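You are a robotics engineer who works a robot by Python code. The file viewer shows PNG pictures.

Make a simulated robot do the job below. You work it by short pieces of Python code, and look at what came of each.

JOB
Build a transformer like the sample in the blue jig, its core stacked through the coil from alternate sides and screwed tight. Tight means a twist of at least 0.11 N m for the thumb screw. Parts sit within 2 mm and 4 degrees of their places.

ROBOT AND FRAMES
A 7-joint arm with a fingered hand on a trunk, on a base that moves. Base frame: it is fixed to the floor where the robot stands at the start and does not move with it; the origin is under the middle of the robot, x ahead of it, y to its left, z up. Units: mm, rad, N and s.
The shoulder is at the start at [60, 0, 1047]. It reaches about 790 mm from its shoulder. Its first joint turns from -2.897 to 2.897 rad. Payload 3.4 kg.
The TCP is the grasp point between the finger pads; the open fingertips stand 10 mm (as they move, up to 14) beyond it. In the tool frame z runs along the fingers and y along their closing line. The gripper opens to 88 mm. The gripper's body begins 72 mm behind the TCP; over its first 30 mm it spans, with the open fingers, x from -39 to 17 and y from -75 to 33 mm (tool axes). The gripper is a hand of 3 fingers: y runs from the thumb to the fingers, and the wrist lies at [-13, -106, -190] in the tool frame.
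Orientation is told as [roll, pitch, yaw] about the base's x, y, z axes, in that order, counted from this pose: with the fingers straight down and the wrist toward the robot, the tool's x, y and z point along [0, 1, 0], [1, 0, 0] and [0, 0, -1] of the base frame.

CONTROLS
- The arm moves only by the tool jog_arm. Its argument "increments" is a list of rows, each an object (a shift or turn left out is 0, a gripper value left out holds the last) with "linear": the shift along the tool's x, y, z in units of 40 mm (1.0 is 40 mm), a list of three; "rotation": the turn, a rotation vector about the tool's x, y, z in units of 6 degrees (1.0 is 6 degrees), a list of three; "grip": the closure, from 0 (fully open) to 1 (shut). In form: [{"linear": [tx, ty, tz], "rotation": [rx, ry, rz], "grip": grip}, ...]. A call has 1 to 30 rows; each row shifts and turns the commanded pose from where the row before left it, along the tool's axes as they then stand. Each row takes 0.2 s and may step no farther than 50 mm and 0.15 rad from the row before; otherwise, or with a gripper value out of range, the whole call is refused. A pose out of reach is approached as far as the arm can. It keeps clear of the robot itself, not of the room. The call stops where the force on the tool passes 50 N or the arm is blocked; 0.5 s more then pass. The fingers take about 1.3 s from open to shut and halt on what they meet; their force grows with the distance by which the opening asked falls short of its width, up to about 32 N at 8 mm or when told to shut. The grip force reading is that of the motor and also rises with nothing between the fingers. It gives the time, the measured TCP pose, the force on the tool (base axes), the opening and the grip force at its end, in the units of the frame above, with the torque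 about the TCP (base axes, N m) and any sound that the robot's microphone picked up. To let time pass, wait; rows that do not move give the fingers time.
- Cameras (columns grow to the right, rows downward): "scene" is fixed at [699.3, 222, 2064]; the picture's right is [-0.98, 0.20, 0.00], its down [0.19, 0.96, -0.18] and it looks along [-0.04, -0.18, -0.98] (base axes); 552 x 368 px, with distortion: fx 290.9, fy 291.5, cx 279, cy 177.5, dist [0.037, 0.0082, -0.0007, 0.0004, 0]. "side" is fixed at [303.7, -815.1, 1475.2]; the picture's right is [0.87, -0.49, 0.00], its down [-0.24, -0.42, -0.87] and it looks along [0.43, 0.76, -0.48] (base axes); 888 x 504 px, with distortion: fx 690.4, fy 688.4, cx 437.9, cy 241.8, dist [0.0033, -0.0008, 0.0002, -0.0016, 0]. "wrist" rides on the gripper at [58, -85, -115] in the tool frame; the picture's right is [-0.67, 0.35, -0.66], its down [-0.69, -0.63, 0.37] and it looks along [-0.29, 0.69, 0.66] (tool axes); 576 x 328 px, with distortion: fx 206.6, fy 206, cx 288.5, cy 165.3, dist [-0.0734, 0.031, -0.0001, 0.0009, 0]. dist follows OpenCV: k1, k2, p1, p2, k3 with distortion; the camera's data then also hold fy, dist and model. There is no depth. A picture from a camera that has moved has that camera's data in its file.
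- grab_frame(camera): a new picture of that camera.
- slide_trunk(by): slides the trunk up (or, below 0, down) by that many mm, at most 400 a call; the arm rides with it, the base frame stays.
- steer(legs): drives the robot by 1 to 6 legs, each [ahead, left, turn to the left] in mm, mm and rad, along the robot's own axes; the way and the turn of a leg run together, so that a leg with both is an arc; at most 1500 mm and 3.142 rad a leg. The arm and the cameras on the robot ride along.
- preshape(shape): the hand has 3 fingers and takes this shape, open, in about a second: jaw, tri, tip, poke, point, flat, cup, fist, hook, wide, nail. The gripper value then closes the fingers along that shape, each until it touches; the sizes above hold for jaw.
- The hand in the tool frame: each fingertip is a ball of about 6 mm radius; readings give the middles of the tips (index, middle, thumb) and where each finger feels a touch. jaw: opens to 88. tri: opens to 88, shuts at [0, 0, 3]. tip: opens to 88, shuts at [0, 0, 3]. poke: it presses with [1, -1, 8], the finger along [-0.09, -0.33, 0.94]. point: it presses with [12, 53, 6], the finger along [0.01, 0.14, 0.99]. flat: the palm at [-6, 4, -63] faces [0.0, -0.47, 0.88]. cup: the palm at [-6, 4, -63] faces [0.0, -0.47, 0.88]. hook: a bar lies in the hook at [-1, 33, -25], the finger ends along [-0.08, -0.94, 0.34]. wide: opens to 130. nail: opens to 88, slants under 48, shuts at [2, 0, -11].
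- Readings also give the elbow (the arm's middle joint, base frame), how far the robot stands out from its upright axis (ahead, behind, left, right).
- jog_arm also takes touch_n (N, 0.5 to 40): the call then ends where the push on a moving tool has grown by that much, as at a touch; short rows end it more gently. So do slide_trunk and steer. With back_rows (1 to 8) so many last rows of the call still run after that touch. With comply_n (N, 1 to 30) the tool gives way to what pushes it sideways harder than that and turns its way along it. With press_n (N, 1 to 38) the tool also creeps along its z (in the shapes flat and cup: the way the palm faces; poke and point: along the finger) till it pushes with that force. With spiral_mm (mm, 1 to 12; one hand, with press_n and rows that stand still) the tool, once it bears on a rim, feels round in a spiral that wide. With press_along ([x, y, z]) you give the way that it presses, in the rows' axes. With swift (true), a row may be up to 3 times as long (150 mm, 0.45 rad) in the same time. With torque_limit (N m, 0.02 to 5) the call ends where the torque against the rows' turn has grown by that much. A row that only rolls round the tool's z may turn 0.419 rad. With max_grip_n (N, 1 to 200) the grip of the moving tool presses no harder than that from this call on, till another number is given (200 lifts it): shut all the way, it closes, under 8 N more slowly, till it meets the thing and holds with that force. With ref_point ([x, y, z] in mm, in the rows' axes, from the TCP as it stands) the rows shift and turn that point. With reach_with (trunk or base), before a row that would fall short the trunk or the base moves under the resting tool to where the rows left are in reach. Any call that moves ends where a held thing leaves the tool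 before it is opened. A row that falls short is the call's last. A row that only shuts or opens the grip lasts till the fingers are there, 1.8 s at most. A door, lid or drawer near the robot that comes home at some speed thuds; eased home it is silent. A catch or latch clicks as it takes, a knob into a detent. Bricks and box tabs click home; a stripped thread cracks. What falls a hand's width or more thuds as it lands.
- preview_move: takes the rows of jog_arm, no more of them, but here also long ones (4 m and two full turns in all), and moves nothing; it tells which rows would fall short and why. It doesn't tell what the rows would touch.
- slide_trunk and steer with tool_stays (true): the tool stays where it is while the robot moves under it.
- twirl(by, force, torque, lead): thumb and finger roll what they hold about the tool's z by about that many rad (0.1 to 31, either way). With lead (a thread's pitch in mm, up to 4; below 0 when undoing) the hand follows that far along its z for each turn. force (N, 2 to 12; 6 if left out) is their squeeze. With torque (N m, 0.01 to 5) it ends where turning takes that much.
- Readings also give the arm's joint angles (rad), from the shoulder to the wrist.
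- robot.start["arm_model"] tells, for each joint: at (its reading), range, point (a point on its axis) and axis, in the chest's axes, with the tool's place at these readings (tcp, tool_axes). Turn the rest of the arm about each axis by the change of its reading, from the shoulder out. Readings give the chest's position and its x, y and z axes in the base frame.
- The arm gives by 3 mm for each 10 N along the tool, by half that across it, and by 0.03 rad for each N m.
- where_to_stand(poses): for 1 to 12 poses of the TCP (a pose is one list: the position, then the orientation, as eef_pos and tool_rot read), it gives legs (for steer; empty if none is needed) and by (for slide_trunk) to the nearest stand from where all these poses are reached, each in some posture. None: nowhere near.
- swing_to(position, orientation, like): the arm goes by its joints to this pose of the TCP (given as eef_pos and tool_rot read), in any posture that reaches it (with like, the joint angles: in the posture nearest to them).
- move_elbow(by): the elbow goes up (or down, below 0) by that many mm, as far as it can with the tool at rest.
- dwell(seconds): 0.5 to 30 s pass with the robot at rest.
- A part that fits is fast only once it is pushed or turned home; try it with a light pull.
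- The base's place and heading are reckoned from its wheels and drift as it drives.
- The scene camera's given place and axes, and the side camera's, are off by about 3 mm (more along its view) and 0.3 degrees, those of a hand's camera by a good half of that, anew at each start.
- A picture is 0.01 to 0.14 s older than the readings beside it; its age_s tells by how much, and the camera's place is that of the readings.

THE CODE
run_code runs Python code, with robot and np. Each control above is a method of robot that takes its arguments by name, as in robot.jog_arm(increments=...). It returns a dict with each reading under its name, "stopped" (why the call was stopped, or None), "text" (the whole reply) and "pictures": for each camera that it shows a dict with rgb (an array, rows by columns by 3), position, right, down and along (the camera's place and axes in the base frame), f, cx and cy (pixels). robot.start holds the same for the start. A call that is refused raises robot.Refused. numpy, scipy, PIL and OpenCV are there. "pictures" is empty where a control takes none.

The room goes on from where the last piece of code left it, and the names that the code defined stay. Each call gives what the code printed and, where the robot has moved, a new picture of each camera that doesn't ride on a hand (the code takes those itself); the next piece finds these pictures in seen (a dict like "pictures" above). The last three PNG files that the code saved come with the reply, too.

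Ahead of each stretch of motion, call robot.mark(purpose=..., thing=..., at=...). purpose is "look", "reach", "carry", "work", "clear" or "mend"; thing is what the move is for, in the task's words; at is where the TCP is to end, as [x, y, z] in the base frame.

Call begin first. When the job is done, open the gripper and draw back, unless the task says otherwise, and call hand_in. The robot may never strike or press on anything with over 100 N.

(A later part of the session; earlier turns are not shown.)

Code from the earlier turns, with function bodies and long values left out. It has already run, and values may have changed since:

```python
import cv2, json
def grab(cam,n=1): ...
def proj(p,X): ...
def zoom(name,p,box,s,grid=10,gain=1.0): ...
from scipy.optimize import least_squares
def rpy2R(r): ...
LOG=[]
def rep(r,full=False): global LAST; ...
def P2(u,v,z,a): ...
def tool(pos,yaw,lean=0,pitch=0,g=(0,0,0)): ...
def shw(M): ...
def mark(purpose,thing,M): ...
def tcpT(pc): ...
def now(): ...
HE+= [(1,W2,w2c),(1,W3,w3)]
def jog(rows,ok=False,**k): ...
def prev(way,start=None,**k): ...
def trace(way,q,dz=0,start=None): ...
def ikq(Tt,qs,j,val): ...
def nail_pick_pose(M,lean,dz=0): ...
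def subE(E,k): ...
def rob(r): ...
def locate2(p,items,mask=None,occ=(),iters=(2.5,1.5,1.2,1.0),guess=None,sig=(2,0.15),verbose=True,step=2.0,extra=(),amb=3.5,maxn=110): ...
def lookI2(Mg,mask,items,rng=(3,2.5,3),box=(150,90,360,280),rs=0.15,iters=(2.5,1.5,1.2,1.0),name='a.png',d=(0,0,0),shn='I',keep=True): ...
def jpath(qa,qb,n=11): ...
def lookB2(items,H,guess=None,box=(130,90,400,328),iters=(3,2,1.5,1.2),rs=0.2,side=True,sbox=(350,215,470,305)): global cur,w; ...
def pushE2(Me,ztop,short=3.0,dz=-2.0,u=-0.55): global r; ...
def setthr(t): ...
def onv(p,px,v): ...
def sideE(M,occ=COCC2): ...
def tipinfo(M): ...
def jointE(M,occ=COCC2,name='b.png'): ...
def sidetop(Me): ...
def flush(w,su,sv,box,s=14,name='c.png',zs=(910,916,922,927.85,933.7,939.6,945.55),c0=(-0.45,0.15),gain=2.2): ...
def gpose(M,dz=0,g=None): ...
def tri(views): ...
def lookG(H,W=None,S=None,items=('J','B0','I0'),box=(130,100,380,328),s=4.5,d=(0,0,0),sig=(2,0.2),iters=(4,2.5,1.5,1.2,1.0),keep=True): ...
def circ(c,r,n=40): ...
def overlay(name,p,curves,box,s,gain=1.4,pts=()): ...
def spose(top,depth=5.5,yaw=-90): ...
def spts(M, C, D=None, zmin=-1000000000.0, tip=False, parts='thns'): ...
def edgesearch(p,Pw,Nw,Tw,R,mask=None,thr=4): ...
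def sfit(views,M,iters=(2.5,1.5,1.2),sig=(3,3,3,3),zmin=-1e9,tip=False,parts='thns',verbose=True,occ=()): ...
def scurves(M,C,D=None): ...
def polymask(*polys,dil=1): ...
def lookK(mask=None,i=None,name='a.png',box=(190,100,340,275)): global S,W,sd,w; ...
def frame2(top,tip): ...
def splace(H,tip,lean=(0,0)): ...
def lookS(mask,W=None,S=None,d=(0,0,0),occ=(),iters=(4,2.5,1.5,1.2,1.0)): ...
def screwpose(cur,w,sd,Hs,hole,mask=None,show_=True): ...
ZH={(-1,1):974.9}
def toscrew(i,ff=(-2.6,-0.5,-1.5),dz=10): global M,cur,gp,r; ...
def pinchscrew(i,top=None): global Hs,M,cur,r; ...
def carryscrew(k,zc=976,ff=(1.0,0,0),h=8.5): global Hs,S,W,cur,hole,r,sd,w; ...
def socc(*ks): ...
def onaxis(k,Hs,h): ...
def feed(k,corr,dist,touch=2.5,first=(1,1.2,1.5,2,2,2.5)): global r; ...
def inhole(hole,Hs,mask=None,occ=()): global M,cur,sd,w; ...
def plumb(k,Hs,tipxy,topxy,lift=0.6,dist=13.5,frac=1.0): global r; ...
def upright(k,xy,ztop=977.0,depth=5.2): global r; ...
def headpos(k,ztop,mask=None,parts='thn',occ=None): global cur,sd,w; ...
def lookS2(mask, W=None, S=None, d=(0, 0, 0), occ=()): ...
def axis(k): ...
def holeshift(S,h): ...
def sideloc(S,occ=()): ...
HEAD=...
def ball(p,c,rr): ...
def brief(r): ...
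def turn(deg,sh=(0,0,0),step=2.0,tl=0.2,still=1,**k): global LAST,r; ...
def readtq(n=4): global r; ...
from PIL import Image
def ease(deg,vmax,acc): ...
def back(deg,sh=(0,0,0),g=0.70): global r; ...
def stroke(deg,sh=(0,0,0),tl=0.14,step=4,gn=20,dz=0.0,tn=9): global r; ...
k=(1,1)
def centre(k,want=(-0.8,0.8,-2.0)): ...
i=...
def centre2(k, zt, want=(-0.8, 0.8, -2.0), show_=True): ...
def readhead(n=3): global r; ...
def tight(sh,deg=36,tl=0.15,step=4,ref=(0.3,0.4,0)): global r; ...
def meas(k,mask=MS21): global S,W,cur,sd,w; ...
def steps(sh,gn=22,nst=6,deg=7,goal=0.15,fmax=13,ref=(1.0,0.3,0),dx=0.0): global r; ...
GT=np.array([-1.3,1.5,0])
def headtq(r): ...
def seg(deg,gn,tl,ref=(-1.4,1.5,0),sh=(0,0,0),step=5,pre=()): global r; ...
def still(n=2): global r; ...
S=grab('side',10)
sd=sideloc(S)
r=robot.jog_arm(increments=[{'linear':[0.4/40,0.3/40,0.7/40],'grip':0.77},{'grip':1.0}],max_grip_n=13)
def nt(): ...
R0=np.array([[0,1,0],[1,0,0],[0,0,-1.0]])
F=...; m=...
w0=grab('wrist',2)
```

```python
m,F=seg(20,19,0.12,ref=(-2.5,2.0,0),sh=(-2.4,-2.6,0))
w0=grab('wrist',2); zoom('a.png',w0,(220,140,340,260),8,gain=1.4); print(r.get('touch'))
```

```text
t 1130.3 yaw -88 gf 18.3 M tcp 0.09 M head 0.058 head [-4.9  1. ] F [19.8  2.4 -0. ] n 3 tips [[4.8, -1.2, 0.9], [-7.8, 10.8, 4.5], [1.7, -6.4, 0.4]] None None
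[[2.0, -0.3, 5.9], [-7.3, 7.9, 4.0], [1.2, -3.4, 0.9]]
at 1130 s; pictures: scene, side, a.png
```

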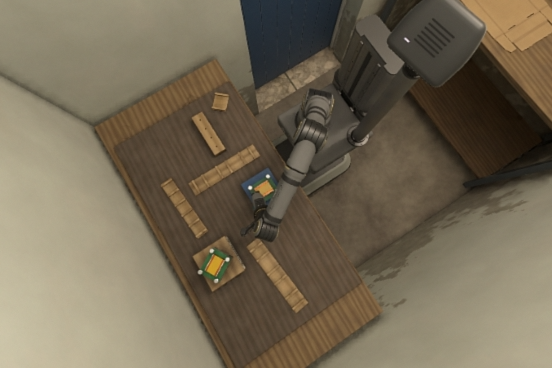

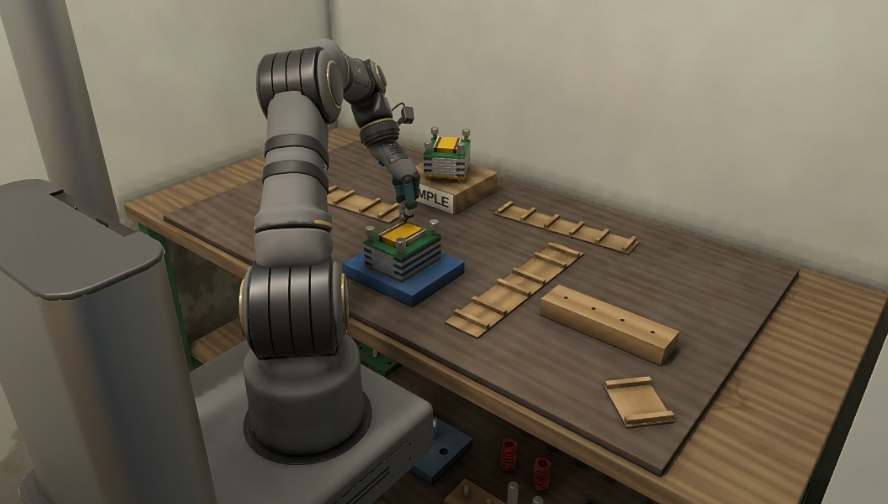

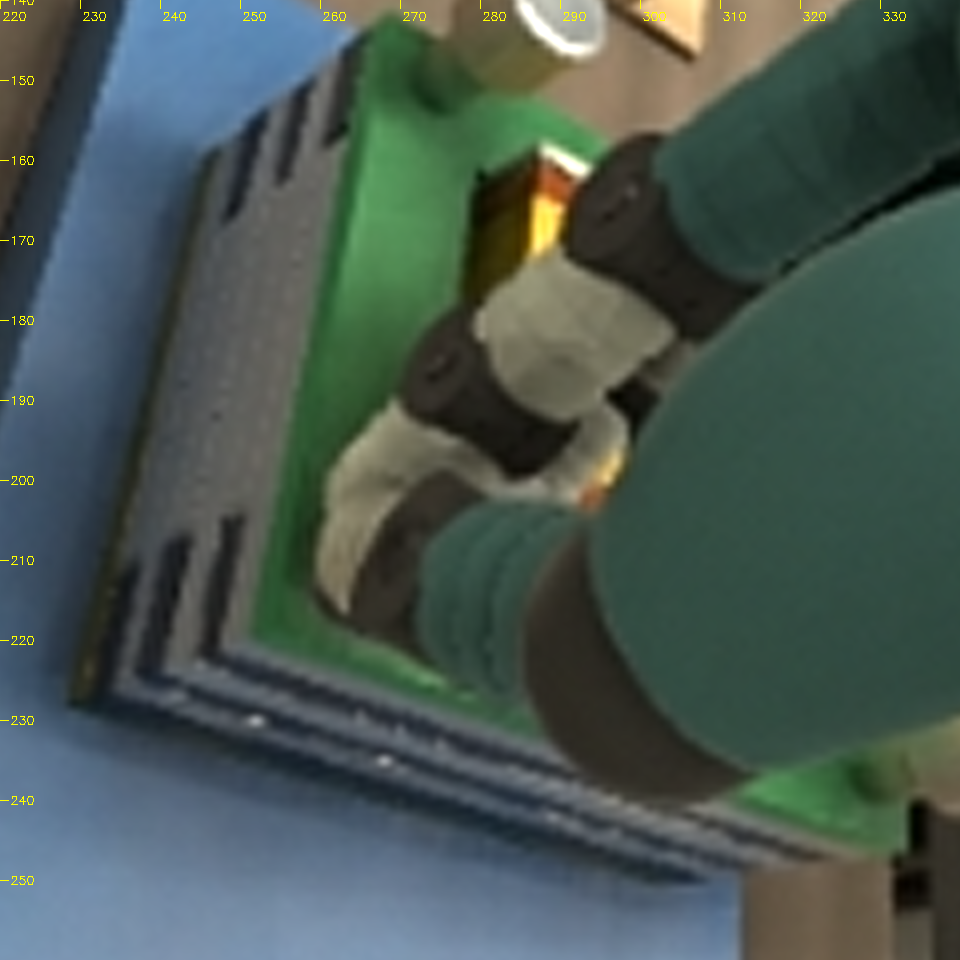

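```python
r=jog([{'grip':0.66}]); print(r['fingertips'],shw(now()))
keys=set().union(*[set(L) for L in LOG]); print([x for x in keys if not x.startswith('stopped in')])
print([ (L['time_s'],[l for l in L['text'].split('\n') if any(s_ in l for s_ in ('sound','crack','click','thud','heard'))]) for L in LOG if 'text' in L and any(s_ in L['text'] for s_ in ('sound','crack','click','thud','heard'))])
def disc(pc,M,n=120,R=8.5):
    g=np.linspace(-R,R,n); U,V=np.meshgrid(g,-g); P=np.c_[U.ravel()+M[0,3],V.ravel()+M[1,3],np.full(n*n,M[2,3])]
    px=proj(pc,P).astype(np.float32); im=pc['f32'] if 'f32' in pc else pc['rgb'].astype(np.float32)
    return cv2.remap(im,px[:,0].reshape(n,n),px[:,1].reshape(n,n),cv2.INTER_CUBIC)
ims=[]
for st,W_,w_ in HE[-16:]:
    c=tcpT(w_); kk=(1,1) if c[0,3]>0 else (-1,1)
    try:
        M,E2=sfit([(w_,None,1)],P2(*HEAD[kk],974.6,0),parts='t',iters=(3,2,1.2),sig=(2,2,0.3,0.1),zmin=952,verbose=False)
    except Exception as e: continue
    d=disc(w_,M,200).mean(2); m_=np.median(d[60:140,60:140]); o=np.clip((d/m_-1)*600+128,0,255).astype(np.uint8)
    cv2.putText(o,f"{kk} {shw(c)[5]:.0f}",(2,14),0,0.45,255,1); ims.append(o); print(kk,shw(c))
while len(ims)%4: ims.append(ims[0]*0)
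Image.fromarray(np.vstack([np.hstack(ims[i:i+4]) for i in range(0,len(ims),4)])).save('a.png')
```

```text
t 1132.5 pos [752.7, 103.6, 970.3] rot [0.012, -0.014, -1.54] F [-0.5, -0.3, 0.4] M [0.03, 0.02, -0.02] w 30.8 gf 0.0 stop None
   mean force [-0.12, 1.01, -0.01]
   joints allow a turn about the tool's z of [0.873, -2.094]
[[6.7, 21.0, 3.3], [-5.9, 20.3, 3.0], [-0.5, -22.1, 2.0]] [  42.28   32.93  972.92    0.6    -0.66 -109.74]
['joint angles', 'chest position', 'elbow', "joints allow a turn about the tool's z of", 'stopped', 'wrist_torque', 'touch', 'fingertips', 'mean force', 'finger_force', 'tool_rot', 'text', 'stands out', 'eef_pos', 'chest axes', 'fingers rolled', 'gripper_width', 'strokes', 'robot x, y, heading', 'ft_force', 'shape', 'time_s', 'trunk travel left (down, up)']
[]
(-1, 1) [-41.16  34.05 996.65   0.13   0.32 -44.95]
(-1, 1) [-39.94  33.18 973.07   0.14  -0.2  -44.93]
(-1, 1) [-39.45  33.6  973.28  -0.55  -0.32 -24.99]
(-1, 1) [-41.01  32.8  973.39  -0.08  -0.24 -30.01]
(-1, 1) [-39.4   33.22 973.88  -0.15  -0.44 -40.16]
(-1, 1) [-40.64  32.99 972.16  -0.25  -0.42 -34.99]
(-1, 1) [-39.87  34.06 972.16  -0.36  -0.34 -30.14]
(-1, 1) [-39.62  35.96 973.21  -0.25  -0.55 -36.55]
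(1, 1) [ 36.68  32.35 991.58  -0.27   0.08 -15.24]
(1, 1) [ 37.29  34.54 974.79  -0.45  -0.01 -15.35]
(1, 1) [ 36.68  34.06 977.69  -0.37   0.3  -15.26]
(1, 1) [  41.69   37.66  970.74   -0.09   -0.3  -111.6 ]
(1, 1) [ 32.48  34.11 988.87  -0.38   0.32 -55.04]
(1, 1) [ 38.13  31.61 973.87  -0.5    0.06 -55.01]
(1, 1) [ 39.54  30.93 970.06  -0.15  -0.22 -90.8 ]
(1, 1) [  35.05   36.06  972.8    -0.63   -0.28 -133.08]
at 1133 s; pictures: scene, side, a.png
```

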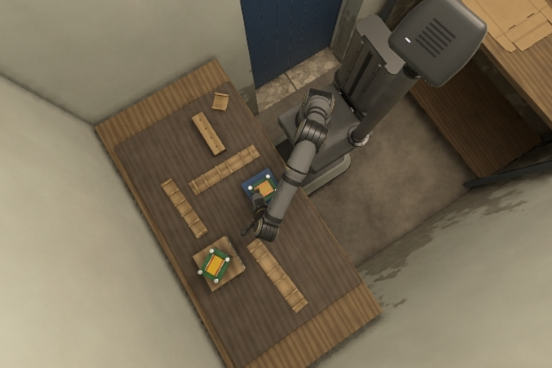

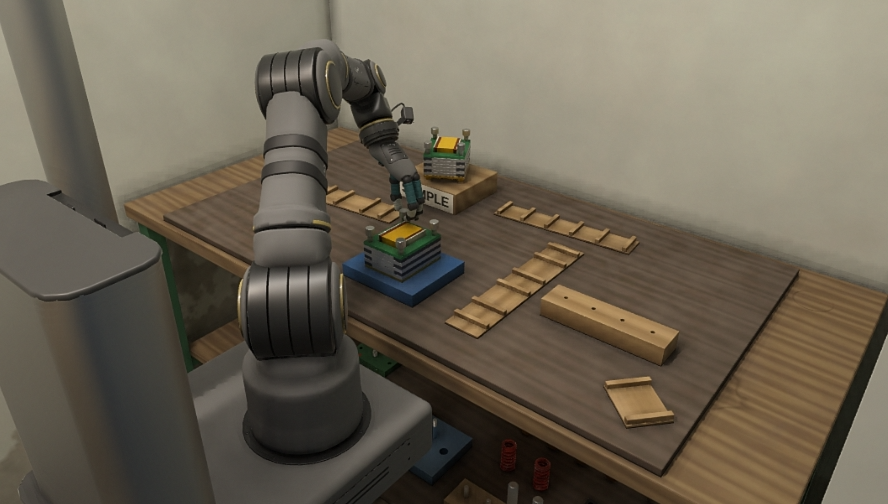

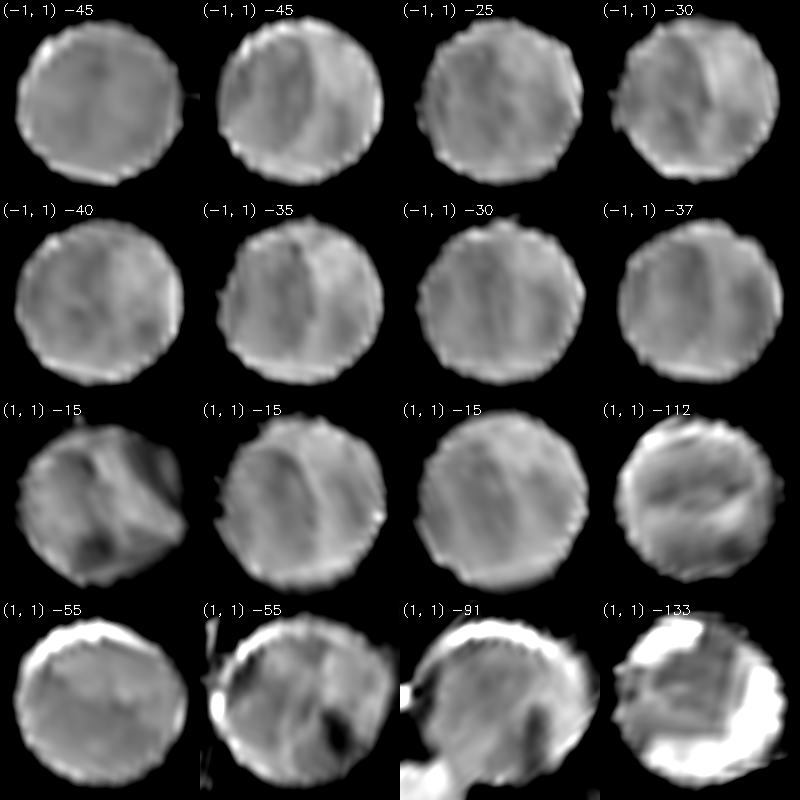

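```python
mark('work','thumb screw',tool([*HEAD[k],972.0],-35,0,0,GT))
v=ease(-75,11,4); n=len(v)
r=robot.jog_arm(increments=[{'rotation':[0,0,float(a)/6],'grip':0.70} for a in v],ref_point=[0.5,4.0,0]); rep(r); print(r['fingertips'])
s=centre2(k,-1.8,want=(-0.3,0.7,-1.8)); print(s)
SB=grab('side',40); PB=now()
```

```text
t 1134.9 pos [742.4, 100.8, 970.1] rot [-0.009, -0.007, -0.23] F [0.1, 0.1, -0.2] M [0.0, 0.01, -0.01] w 28.1 gf 0.1 stop None
   joints allow a turn about the tool's z of [2.269, -0.698]
[[6.6, 19.6, 3.2], [-7.0, 19.2, 2.5], [-1.1, -18.9, 1.8]]
head in tool [ 1.07 -0.25 -1.8 ] inliers 10 tcp by reading [ 33.63  33.18 973.12  -0.54  -0.29 -34.87] zt by reading -0.68
[ 1.37 -0.95 -0.  ]
at 1135 s; pictures: scene, side, a.png
```

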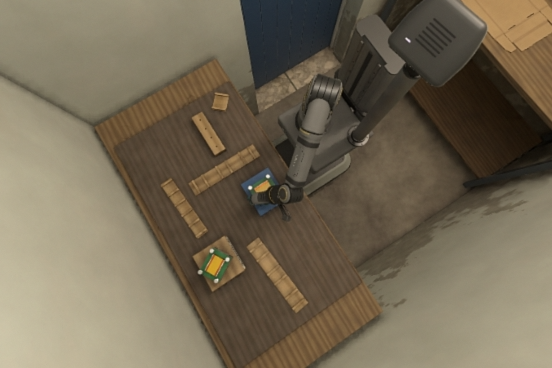

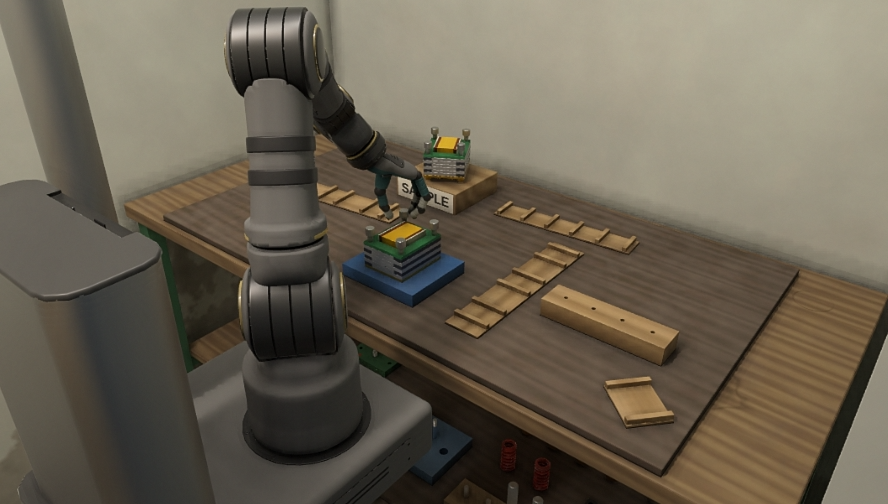

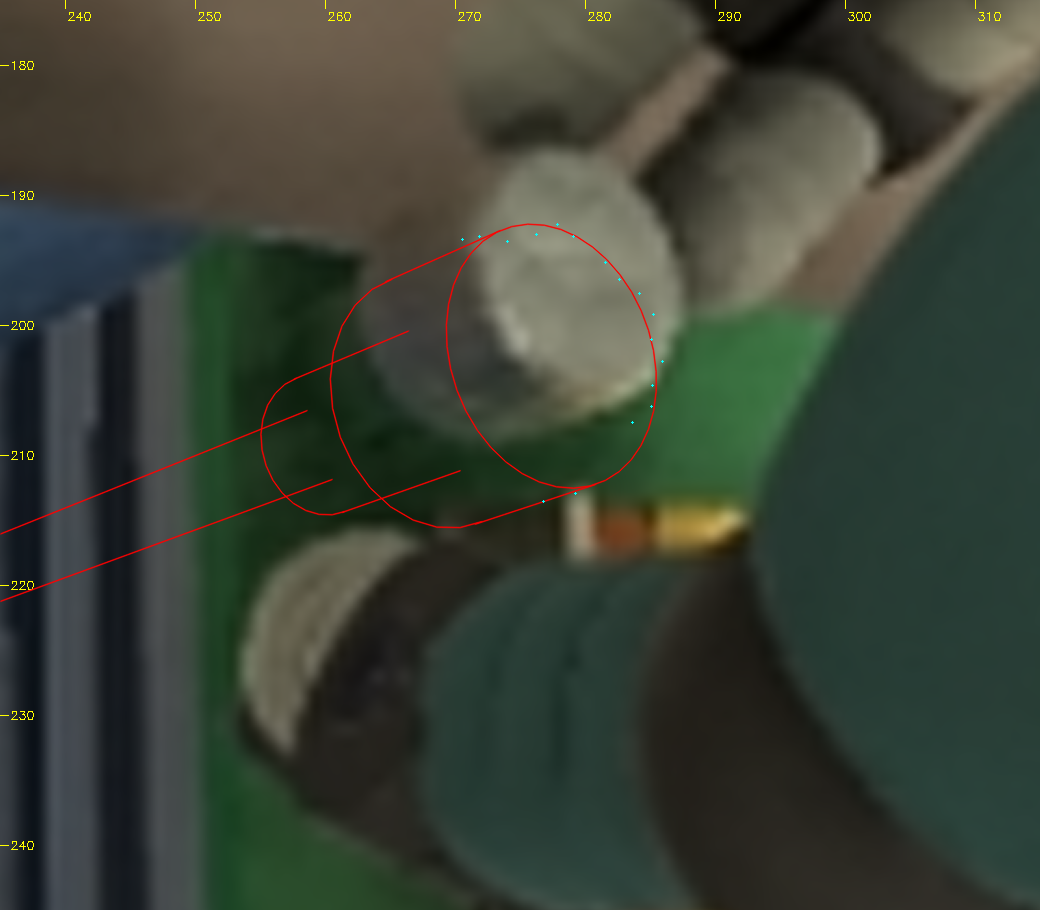

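```python
h=centre2(k,-1.8,want=(1.9,6.5,-1.8))+np.array([1.9,6.5,-1.8]); s=h-np.array([-0.3,0.7,-1.8]); print(s)
assert np.linalg.norm(h[:2]-[1.9,6.5])<1.5
r=robot.jog_arm(increments=[{'linear':[float(x)/80 for x in s]}]*2); rep(r)
s=centre2(k,-1.8,want=(-0.3,0.7,-1.8)); print(s)
SB=grab('side',40); PB=now()
r=robot.jog_arm(increments=[{'linear':[float(x)/40 for x in s],'grip':0.77},{'grip':1.0},{}],max_grip_n=10); headtq(r); print(r['eef_pos'],r['touch'])
for i in range(3):
    r=robot.jog_arm(increments=[{'linear':[0,0,-1.5/40]},{},{}]); headtq(r); print(r['eef_pos'],r['mean force'],r.get('touch'))
    if r['mean force'][2]<-9 or nt()<3: break
print(i)
```

```text
head in tool [ 2.01  4.86 -1.81] inliers 13 tcp by reading [ 33.63  33.18 973.12  -0.54  -0.29 -34.87] zt by reading -0.68
[ 2.31  4.16 -0.01]
Traceback (most recent call last):
  File "code392", line 2, in <module>
    assert np.linalg.norm(h[:2]-[1.9,6.5])<1.5
           ^^^^^^^^^^^^^^^^^^^^^^^^^^^^^^^^^^^
AssertionError
at 1135 s; pictures: a.png
```

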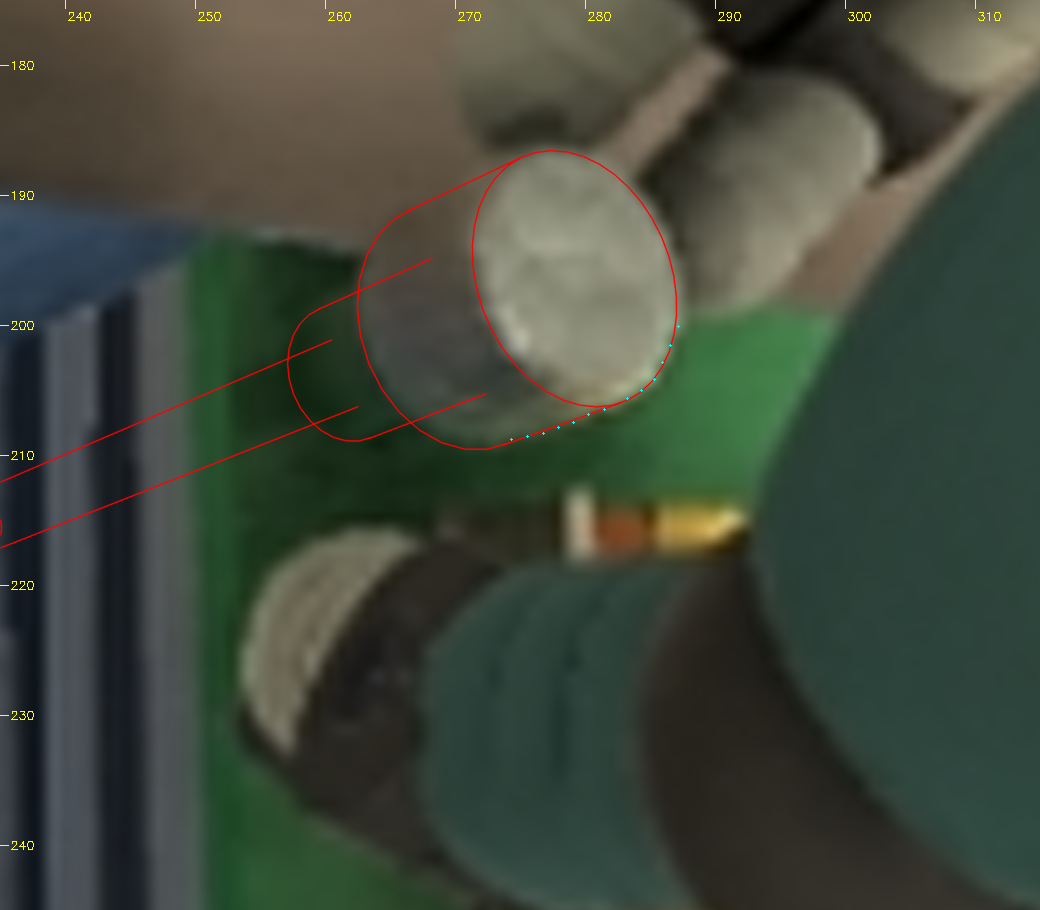

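```python
s=np.array([2.0,4.4,0])
r=robot.jog_arm(increments=[{'linear':[float(x)/80 for x in s]}]*2); rep(r)
s=centre2(k,-1.8,want=(-0.3,0.7,-1.8)); print(s); assert np.abs(s).max()<2
SB=grab('side',40); PB=now()
r=robot.jog_arm(increments=[{'linear':[float(x)/40 for x in s],'grip':0.77},{'grip':1.0},{}],max_grip_n=10); headtq(r); print(r['eef_pos'],r['touch'])
for i in range(3):
    r=robot.jog_arm(increments=[{'linear':[0,0,1.5/40]},{},{}]); headtq(r); print(r['eef_pos'],r['mean force'],r.get('touch'))
    if r['mean force'][2]>10 or nt()<3: break
dn=1.5*(i+1); print(dn)
w0=grab('wrist',3); zoom('b.png',w0,(220,140,340,260),8,gain=1.4)
```

```text
t 1135.6 pos [747.9, 101.6, 971.7] rot [-0.01, -0.006, -0.233] F [-1.1, 0.0, -0.1] M [-0.01, -0.04, 0.04] w 28.1 gf 0.1 stop None
   joints allow a turn about the tool's z of [2.094, -0.698]
head in tool [ 0.33  0.   -1.81] inliers 21 tcp by reading [ 38.58  32.9  972.79  -0.63  -0.34 -34.99] zt by reading -1.01
[ 0.63 -0.7  -0.01]
t 1137.5 yaw -13 gf 10.0 M tcp -0.01 M head -0.011 head [-1.5  0.6] F [0.3 0.5 0.3] n 3 tips [[6.9, 8.2, 3.0], [-7.3, 10.4, 2.6], [0.7, -10.1, 1.2]] None None
[748.0, 102.4, 969.9] [[4.0, 5.3, 3.0], [-5.5, 6.6, 3.6], [0.7, -6.3, 2.1]]
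t 1138.2 yaw -13 gf 9.8 M tcp -0.01 M head -0.01 head [-0.8  0.9] F [-0.5  1.1 -2.1] n 3 tips [[7.5, 9.9, 3.5], [-7.3, 10.4, 2.6], [0.7, -10.1, 1.2]] None None
[747.8, 102.3, 969.6] [0.78, -0.51, 1.47] [[4.5, 5.6, 2.5], [-5.3, 6.3, 3.1], [0.4, -5.9, 2.4]]
t 1138.9 yaw -13 gf 10.0 M tcp 0.0 M head 0.002 head [-1.3  1.2] F [-0.9 -0.6 -4.6] n 3 tips [[7.7, 8.9, 2.3], [-7.4, 9.8, 3.3], [0.7, -10.1, 1.2]] None None
[747.0, 102.1, 970.6] [-0.89, -0.75, 4.27] [[4.7, 5.4, 3.4], [-5.3, 7.6, 3.0], [0.1, -6.2, 2.4]]
t 1139.6 yaw -13 gf 10.1 M tcp -0.01 M head -0.007 head [-0.8  1. ] F [-2.  -1.  -7.4] n 3 tips [[7.7, 8.9, 2.3], [-7.4, 9.8, 3.3], [0.7, -10.1, 1.2]] None None
[747.2, 102.1, 970.2] [-1.67, -1.18, 6.67] [[4.5, 5.8, 3.2], [-4.1, 7.2, 2.4], [0.9, -5.9, 2.1]]
4.5
at 1140 s; pictures: scene, side, a.png, b.png
```

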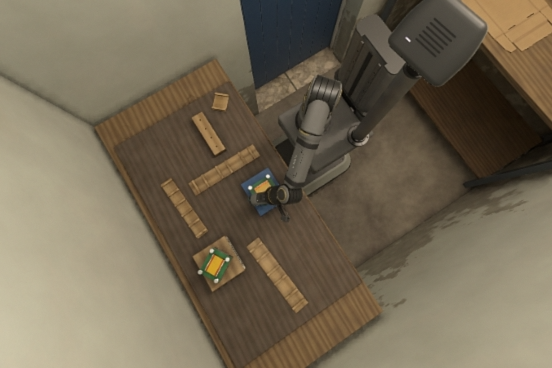

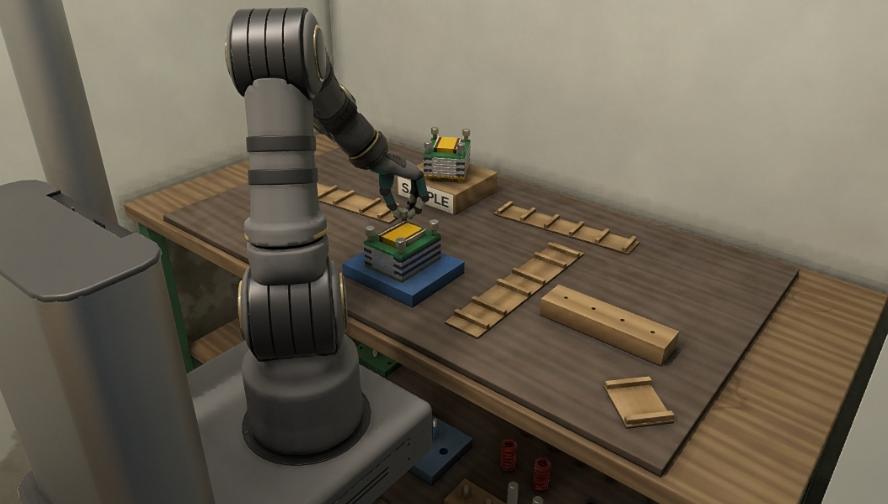

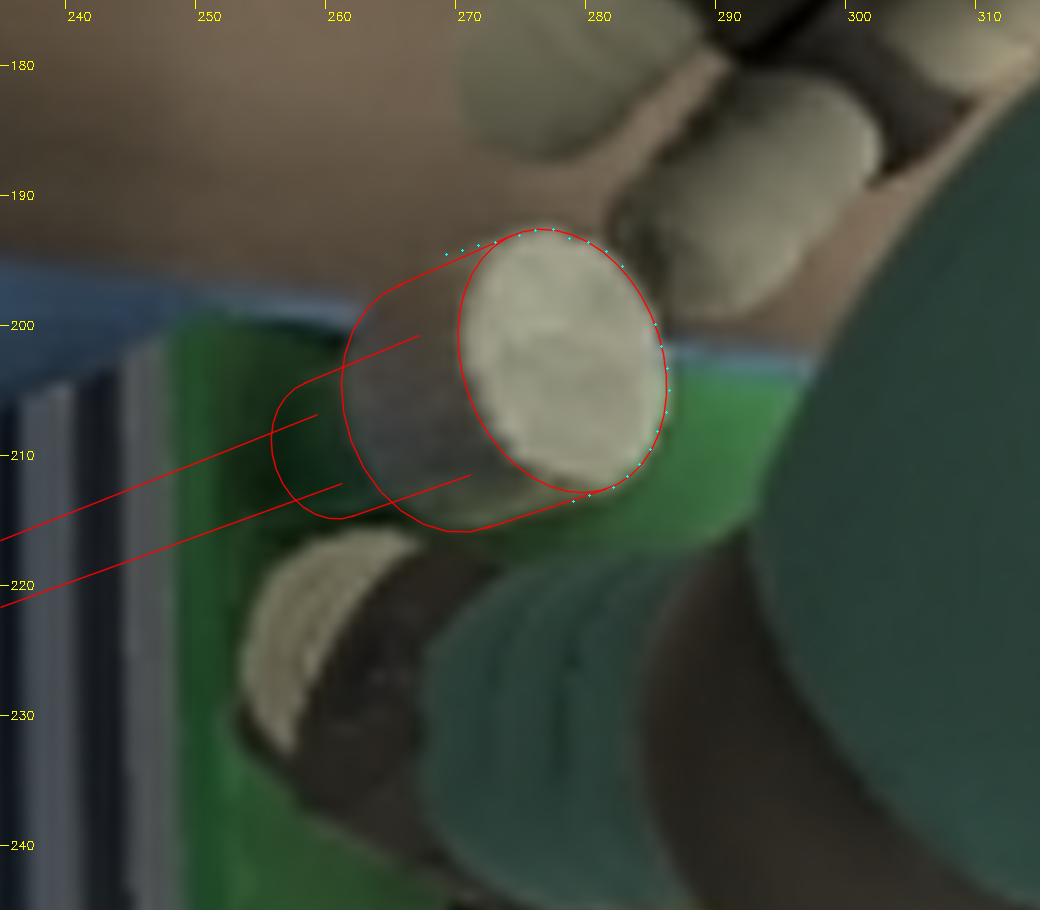

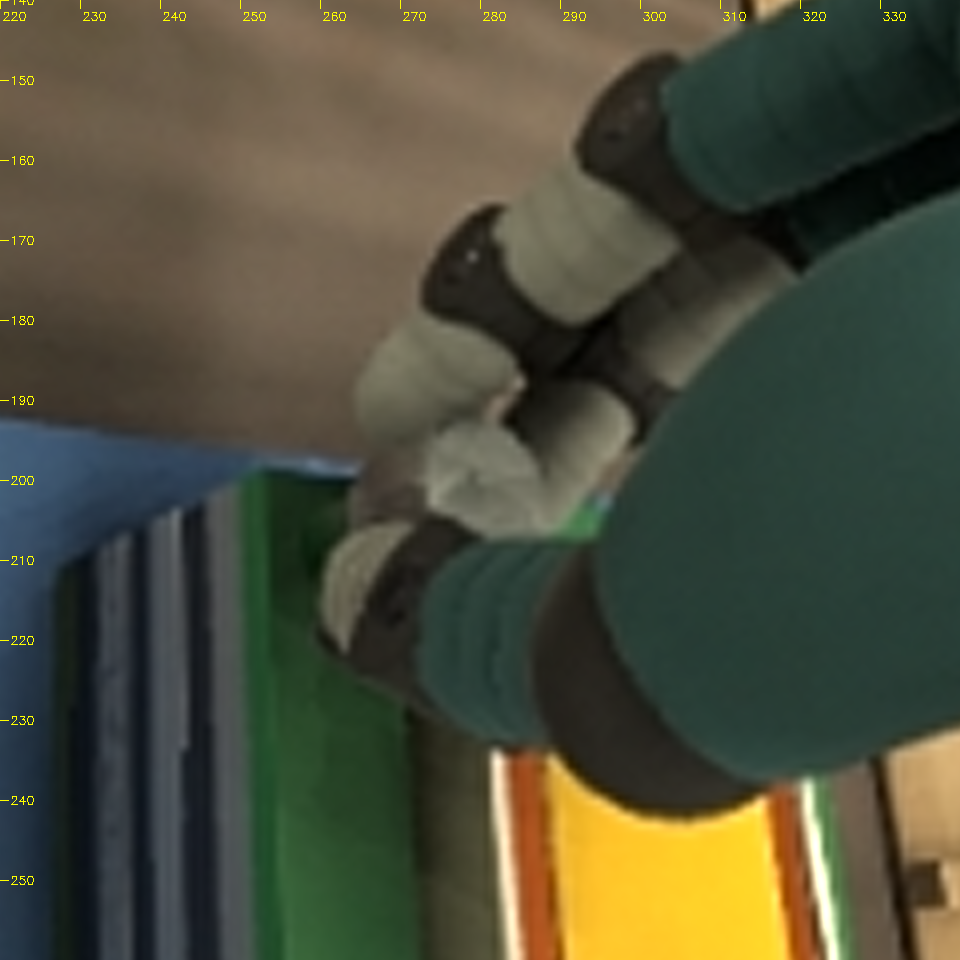

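```python
for i in range(2):
    r=robot.jog_arm(increments=[{'linear':[0,0,2.2/40]},{},{}]); dn+=2.2; headtq(r); print(r['eef_pos'],r['mean force'],r.get('touch'))
    if r['mean force'][2]>13 or nt()<3: break
print(dn)
w0=grab('wrist',3); zoom('b.png',w0,(220,140,340,260),8,gain=1.4)
```

```text
t 1140.3 yaw -13 gf 9.8 M tcp 0.03 M head 0.031 head [-0.2  0.6] F [-1.2 -0.8 -9.5] n 3 tips [[7.7, 8.9, 2.3], [-7.1, 9.1, 2.5], [0.7, -10.1, 1.2]] None None
[747.3, 102.6, 968.0] [-1.91, -1.62, 10.53] [[4.8, 6.0, 3.2], [-4.3, 6.8, 2.2], [0.1, -6.8, 2.3]]
t 1141.0 yaw -13 gf 9.6 M tcp 0.0 M head 0.003 head [-0.   1.4] F [ -2.2   0.9 -14.1] n 3 tips [[7.9, 8.4, 3.0], [-7.1, 9.1, 2.5], [0.7, -10.1, 1.2]] None None
[749.1, 101.9, 968.0] [-1.01, -1.36, 13.14] [[5.3, 6.2, 3.1], [-4.9, 6.7, 1.1], [-0.2, -5.7, 1.9]]
8.9
at 1141 s; pictures: scene, side, b.png
```

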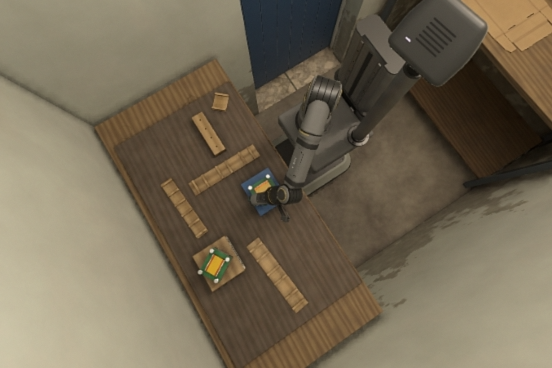

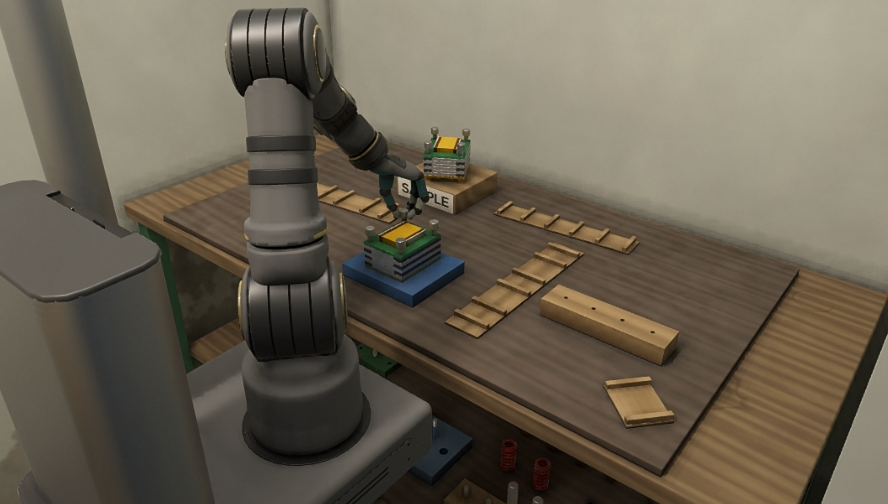

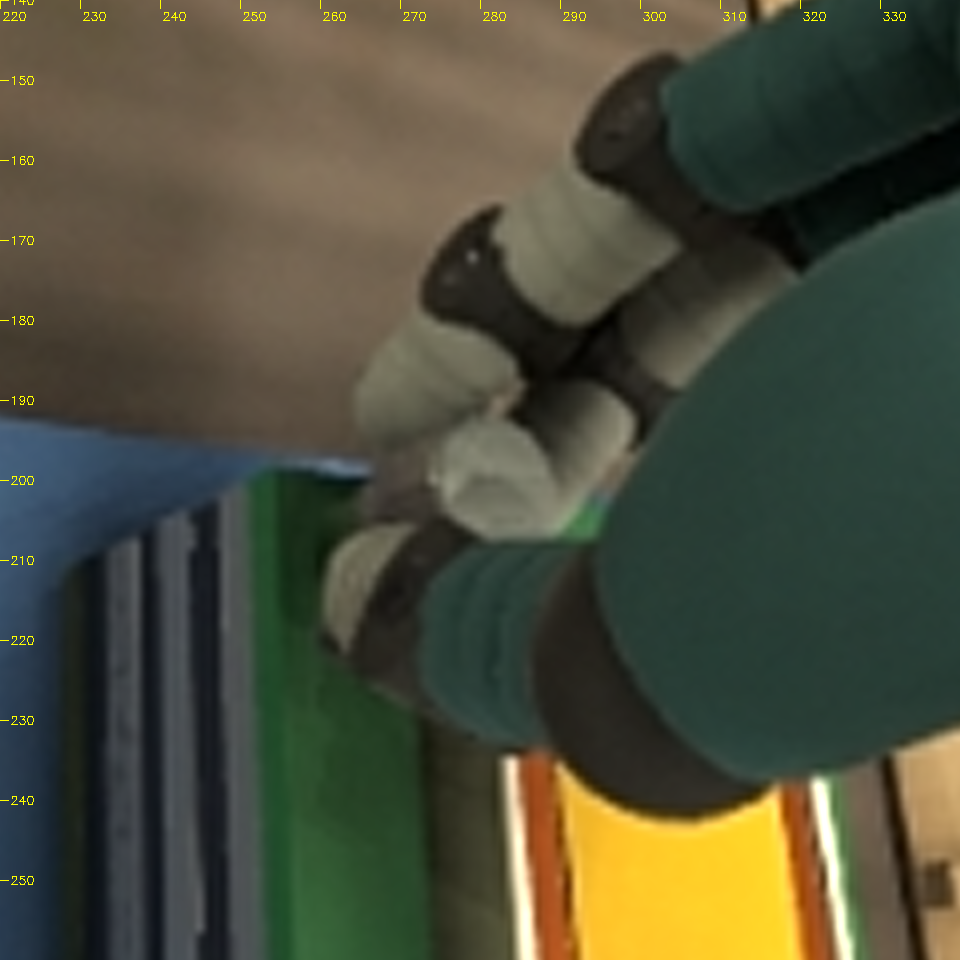

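```python
r=robot.jog_arm(increments=[{}]*3); headtq(r); print(r['eef_pos'],r['mean force'])
r=robot.jog_arm(increments=[{}]*3); headtq(r); print(r['eef_pos'],r['mean force'])
fz=r['mean force'][2]; up=min(dn,fz*0.53)
r=robot.jog_arm(increments=[{'linear':[0,0,-up/80]}]*2+[{},{}]); headtq(r); print(up,r['eef_pos'],r['mean force']); dn-=up
w0=grab('wrist',3); zoom('b.png',w0,(220,140,340,260),8,gain=1.4)
```

```text
t 1141.7 yaw -13 gf 9.9 M tcp 0.03 M head 0.033 head [-0.7  1.5] F [ -1.8   0.2 -11.9] n 3 tips [[7.9, 8.4, 3.0], [-8.2, 9.7, 2.0], [0.7, -10.1, 1.2]] None None
[748.9, 102.0, 967.5] [-0.18, -1.67, 13.18]
t 1142.4 yaw -13 gf 10.3 M tcp 0.02 M head 0.023 head [-0.6  1.6] F [ -2.3   0.6 -12. ] n 3 tips [[7.9, 8.4, 3.0], [-8.2, 9.7, 2.0], [0.7, -10.1, 1.2]] None None
[747.3, 102.5, 967.8] [-0.55, -1.87, 12.2]
t 1143.5 yaw -13 gf 9.3 M tcp 0.01 M head 0.013 head [-1.2  1.8] F [-1.  -0.7 -1.9] n 3 tips [[7.9, 8.4, 3.0], [-7.8, 9.9, 3.3], [0.7, -10.1, 1.2]] None None
6.466 [746.5, 103.4, 968.5] [-1.3, -1.01, 2.3]
at 1144 s; pictures: scene, side, b.png
```

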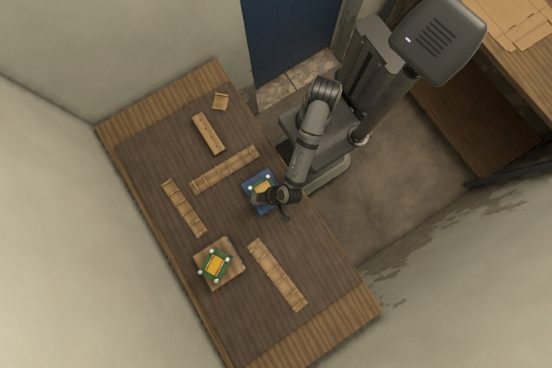

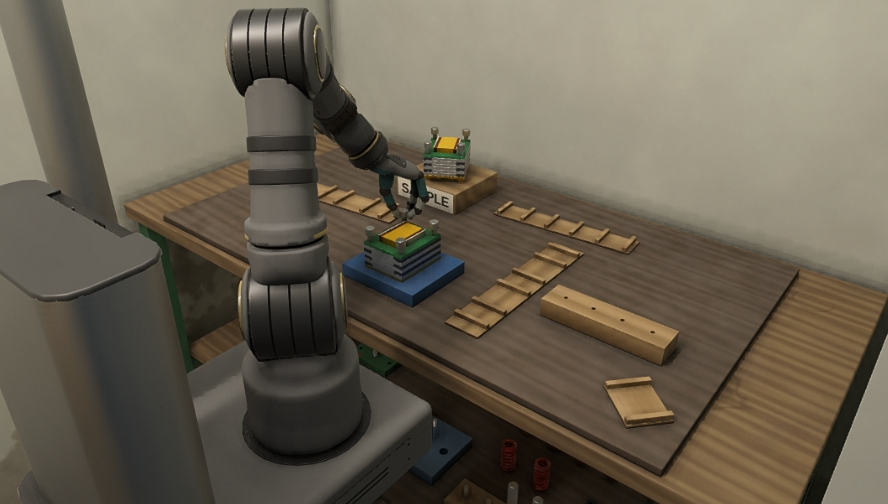

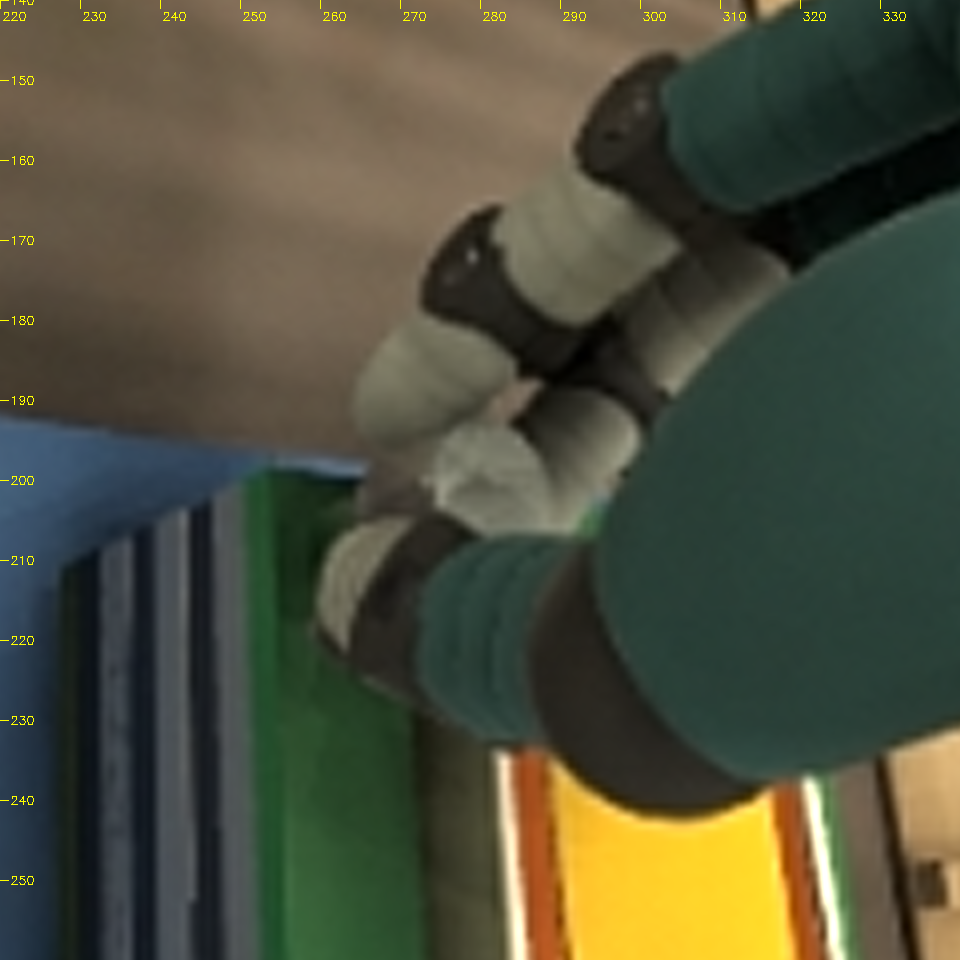

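```python
from scipy.ndimage import map_coordinates
def dshift(A,B,c,rx,ry):
    a=A['f32'].mean(2); b=B['f32'].mean(2)
    Y,X=np.mgrid[int(c[1]-ry-1):int(c[1]+ry+2),int(c[0]-rx-1):int(c[0]+rx+2)]; m=((X-c[0])/rx)**2+((Y-c[1])/ry)**2<=1; X=X[m]; Y=Y[m]
    f=lambda x: map_coordinates(b,[Y+x[1]/2,X+x[0]/2],order=3)*x[2]+x[3]-map_coordinates(a,[Y-x[1]/2,X-x[0]/2],order=3)
    s=least_squares(f,[0,0,1,0],loss='soft_l1',f_scale=2); return s.x[:2].round(3),round(float(np.std(s.fun)),2)
for kk in ZH:
    c=proj(sd,np.r_[HEAD[kk],974.2])[0]; print(kk,c.round(1),dshift(S,SB,c,5.0,3.3))
print('px per mm up',proj(sd,np.r_[HEAD[k],975.2])[0]-proj(sd,np.r_[HEAD[k],974.2])[0])
c=proj(sd,np.r_[HEAD[k],974.2])[0]
Image.fromarray(np.hstack([zoom(None,p_,(395,202,413,222),40,grid=0,gain=1.4) for p_ in (S,SB)])).save('a.png')
```

```text
(-1, 1) [369.8 227.2] (array([0.06, 0.06]), 5.46)
(1, 1) [404.  209.8] (array([0., 0.]), 3.05)
(-1, -1) [400.3 239.7] (array([ 0., -0.]), 10.23)
(1, -1) [433.9 221. ] (array([-0.05, -0.01]), 6.78)
px per mm up [-0.01 -0.55]
at 1144 s; pictures: a.png
```

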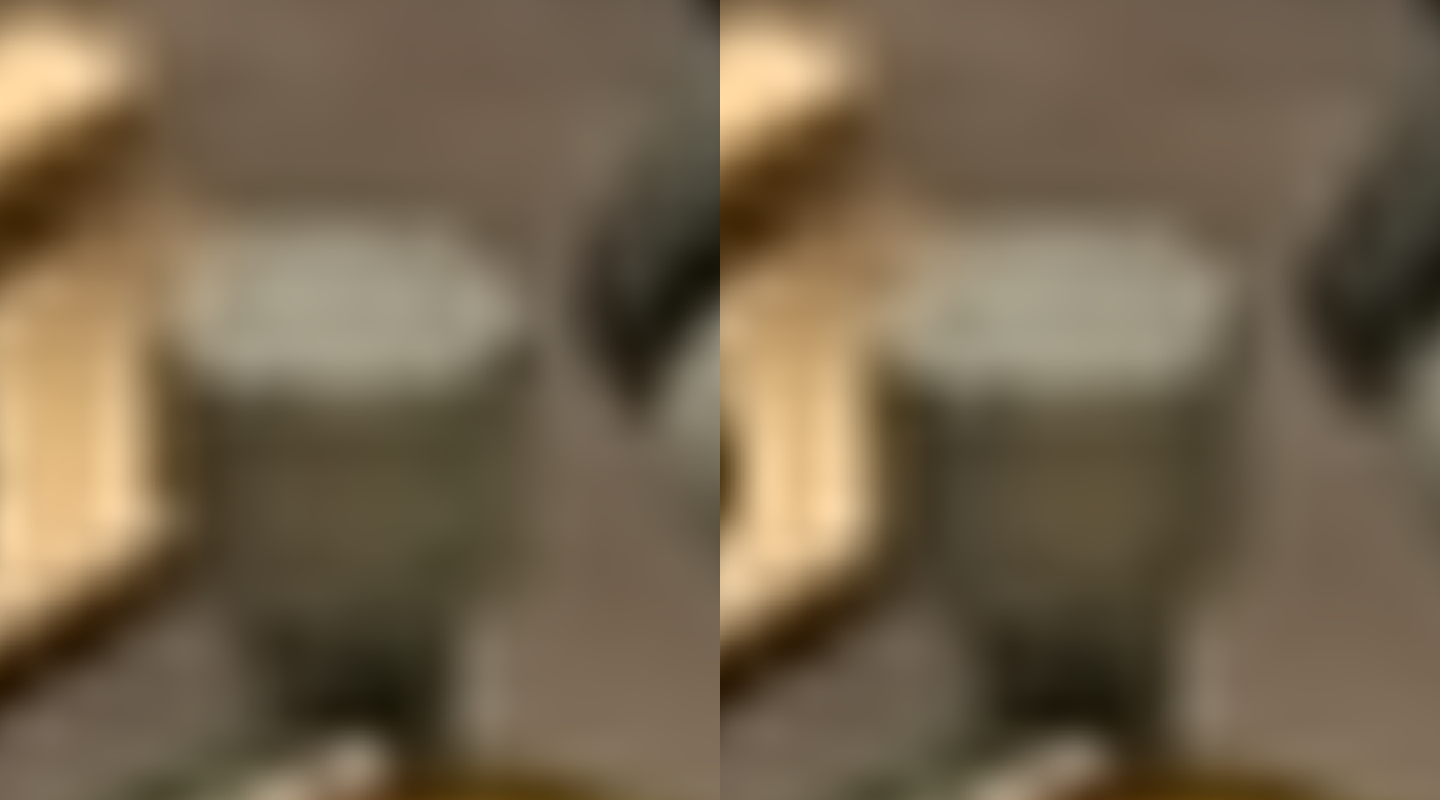

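```python
mark('work','thumb screw',tool([*HEAD[k],972.0],-135,0,0,GT))
m,F=seg(35,15,0.17,ref=(-0.5,1.2,0),sh=(-1.2,-0.3,-2.4))
if nt()==3 and F<10 and m<0.15: m,F=seg(30,16,max(0.06,0.18-m),ref=(-0.5,1.5,0),sh=(0,-0.5,-0.4))
print(r['eef_pos'],r.get('touch'))
w0=grab('wrist',2); zoom('a.png',w0,(220,140,340,260),8,gain=1.4)
```

```text
t 1145.3 yaw -48 gf 14.5 M tcp 0.15 M head 0.143 head [-0.5  2. ] F [ 4.3 -2.5 -0. ] n 3 tips [[8.0, 7.2, 2.4], [-7.1, 10.5, 2.9], [-3.0, -10.3, 1.9]] None None
t 1147.0 yaw -69 gf 16.2 M tcp 0.12 M head 0.118 head [-0.8  2. ] F [ 1.3 -1.3 -0.3] n 3 tips [[8.0, 7.2, 2.4], [-7.1, 10.5, 2.9], [-1.5, -8.8, 2.6]] stopped in row 5: the torque grew by the amou None
[749.0, 103.5, 970.2] [[5.3, 5.9, 2.5], [-4.9, 8.0, 2.4], [-0.7, -5.2, 2.0]]
at 1147 s; pictures: scene, side, a.png
```

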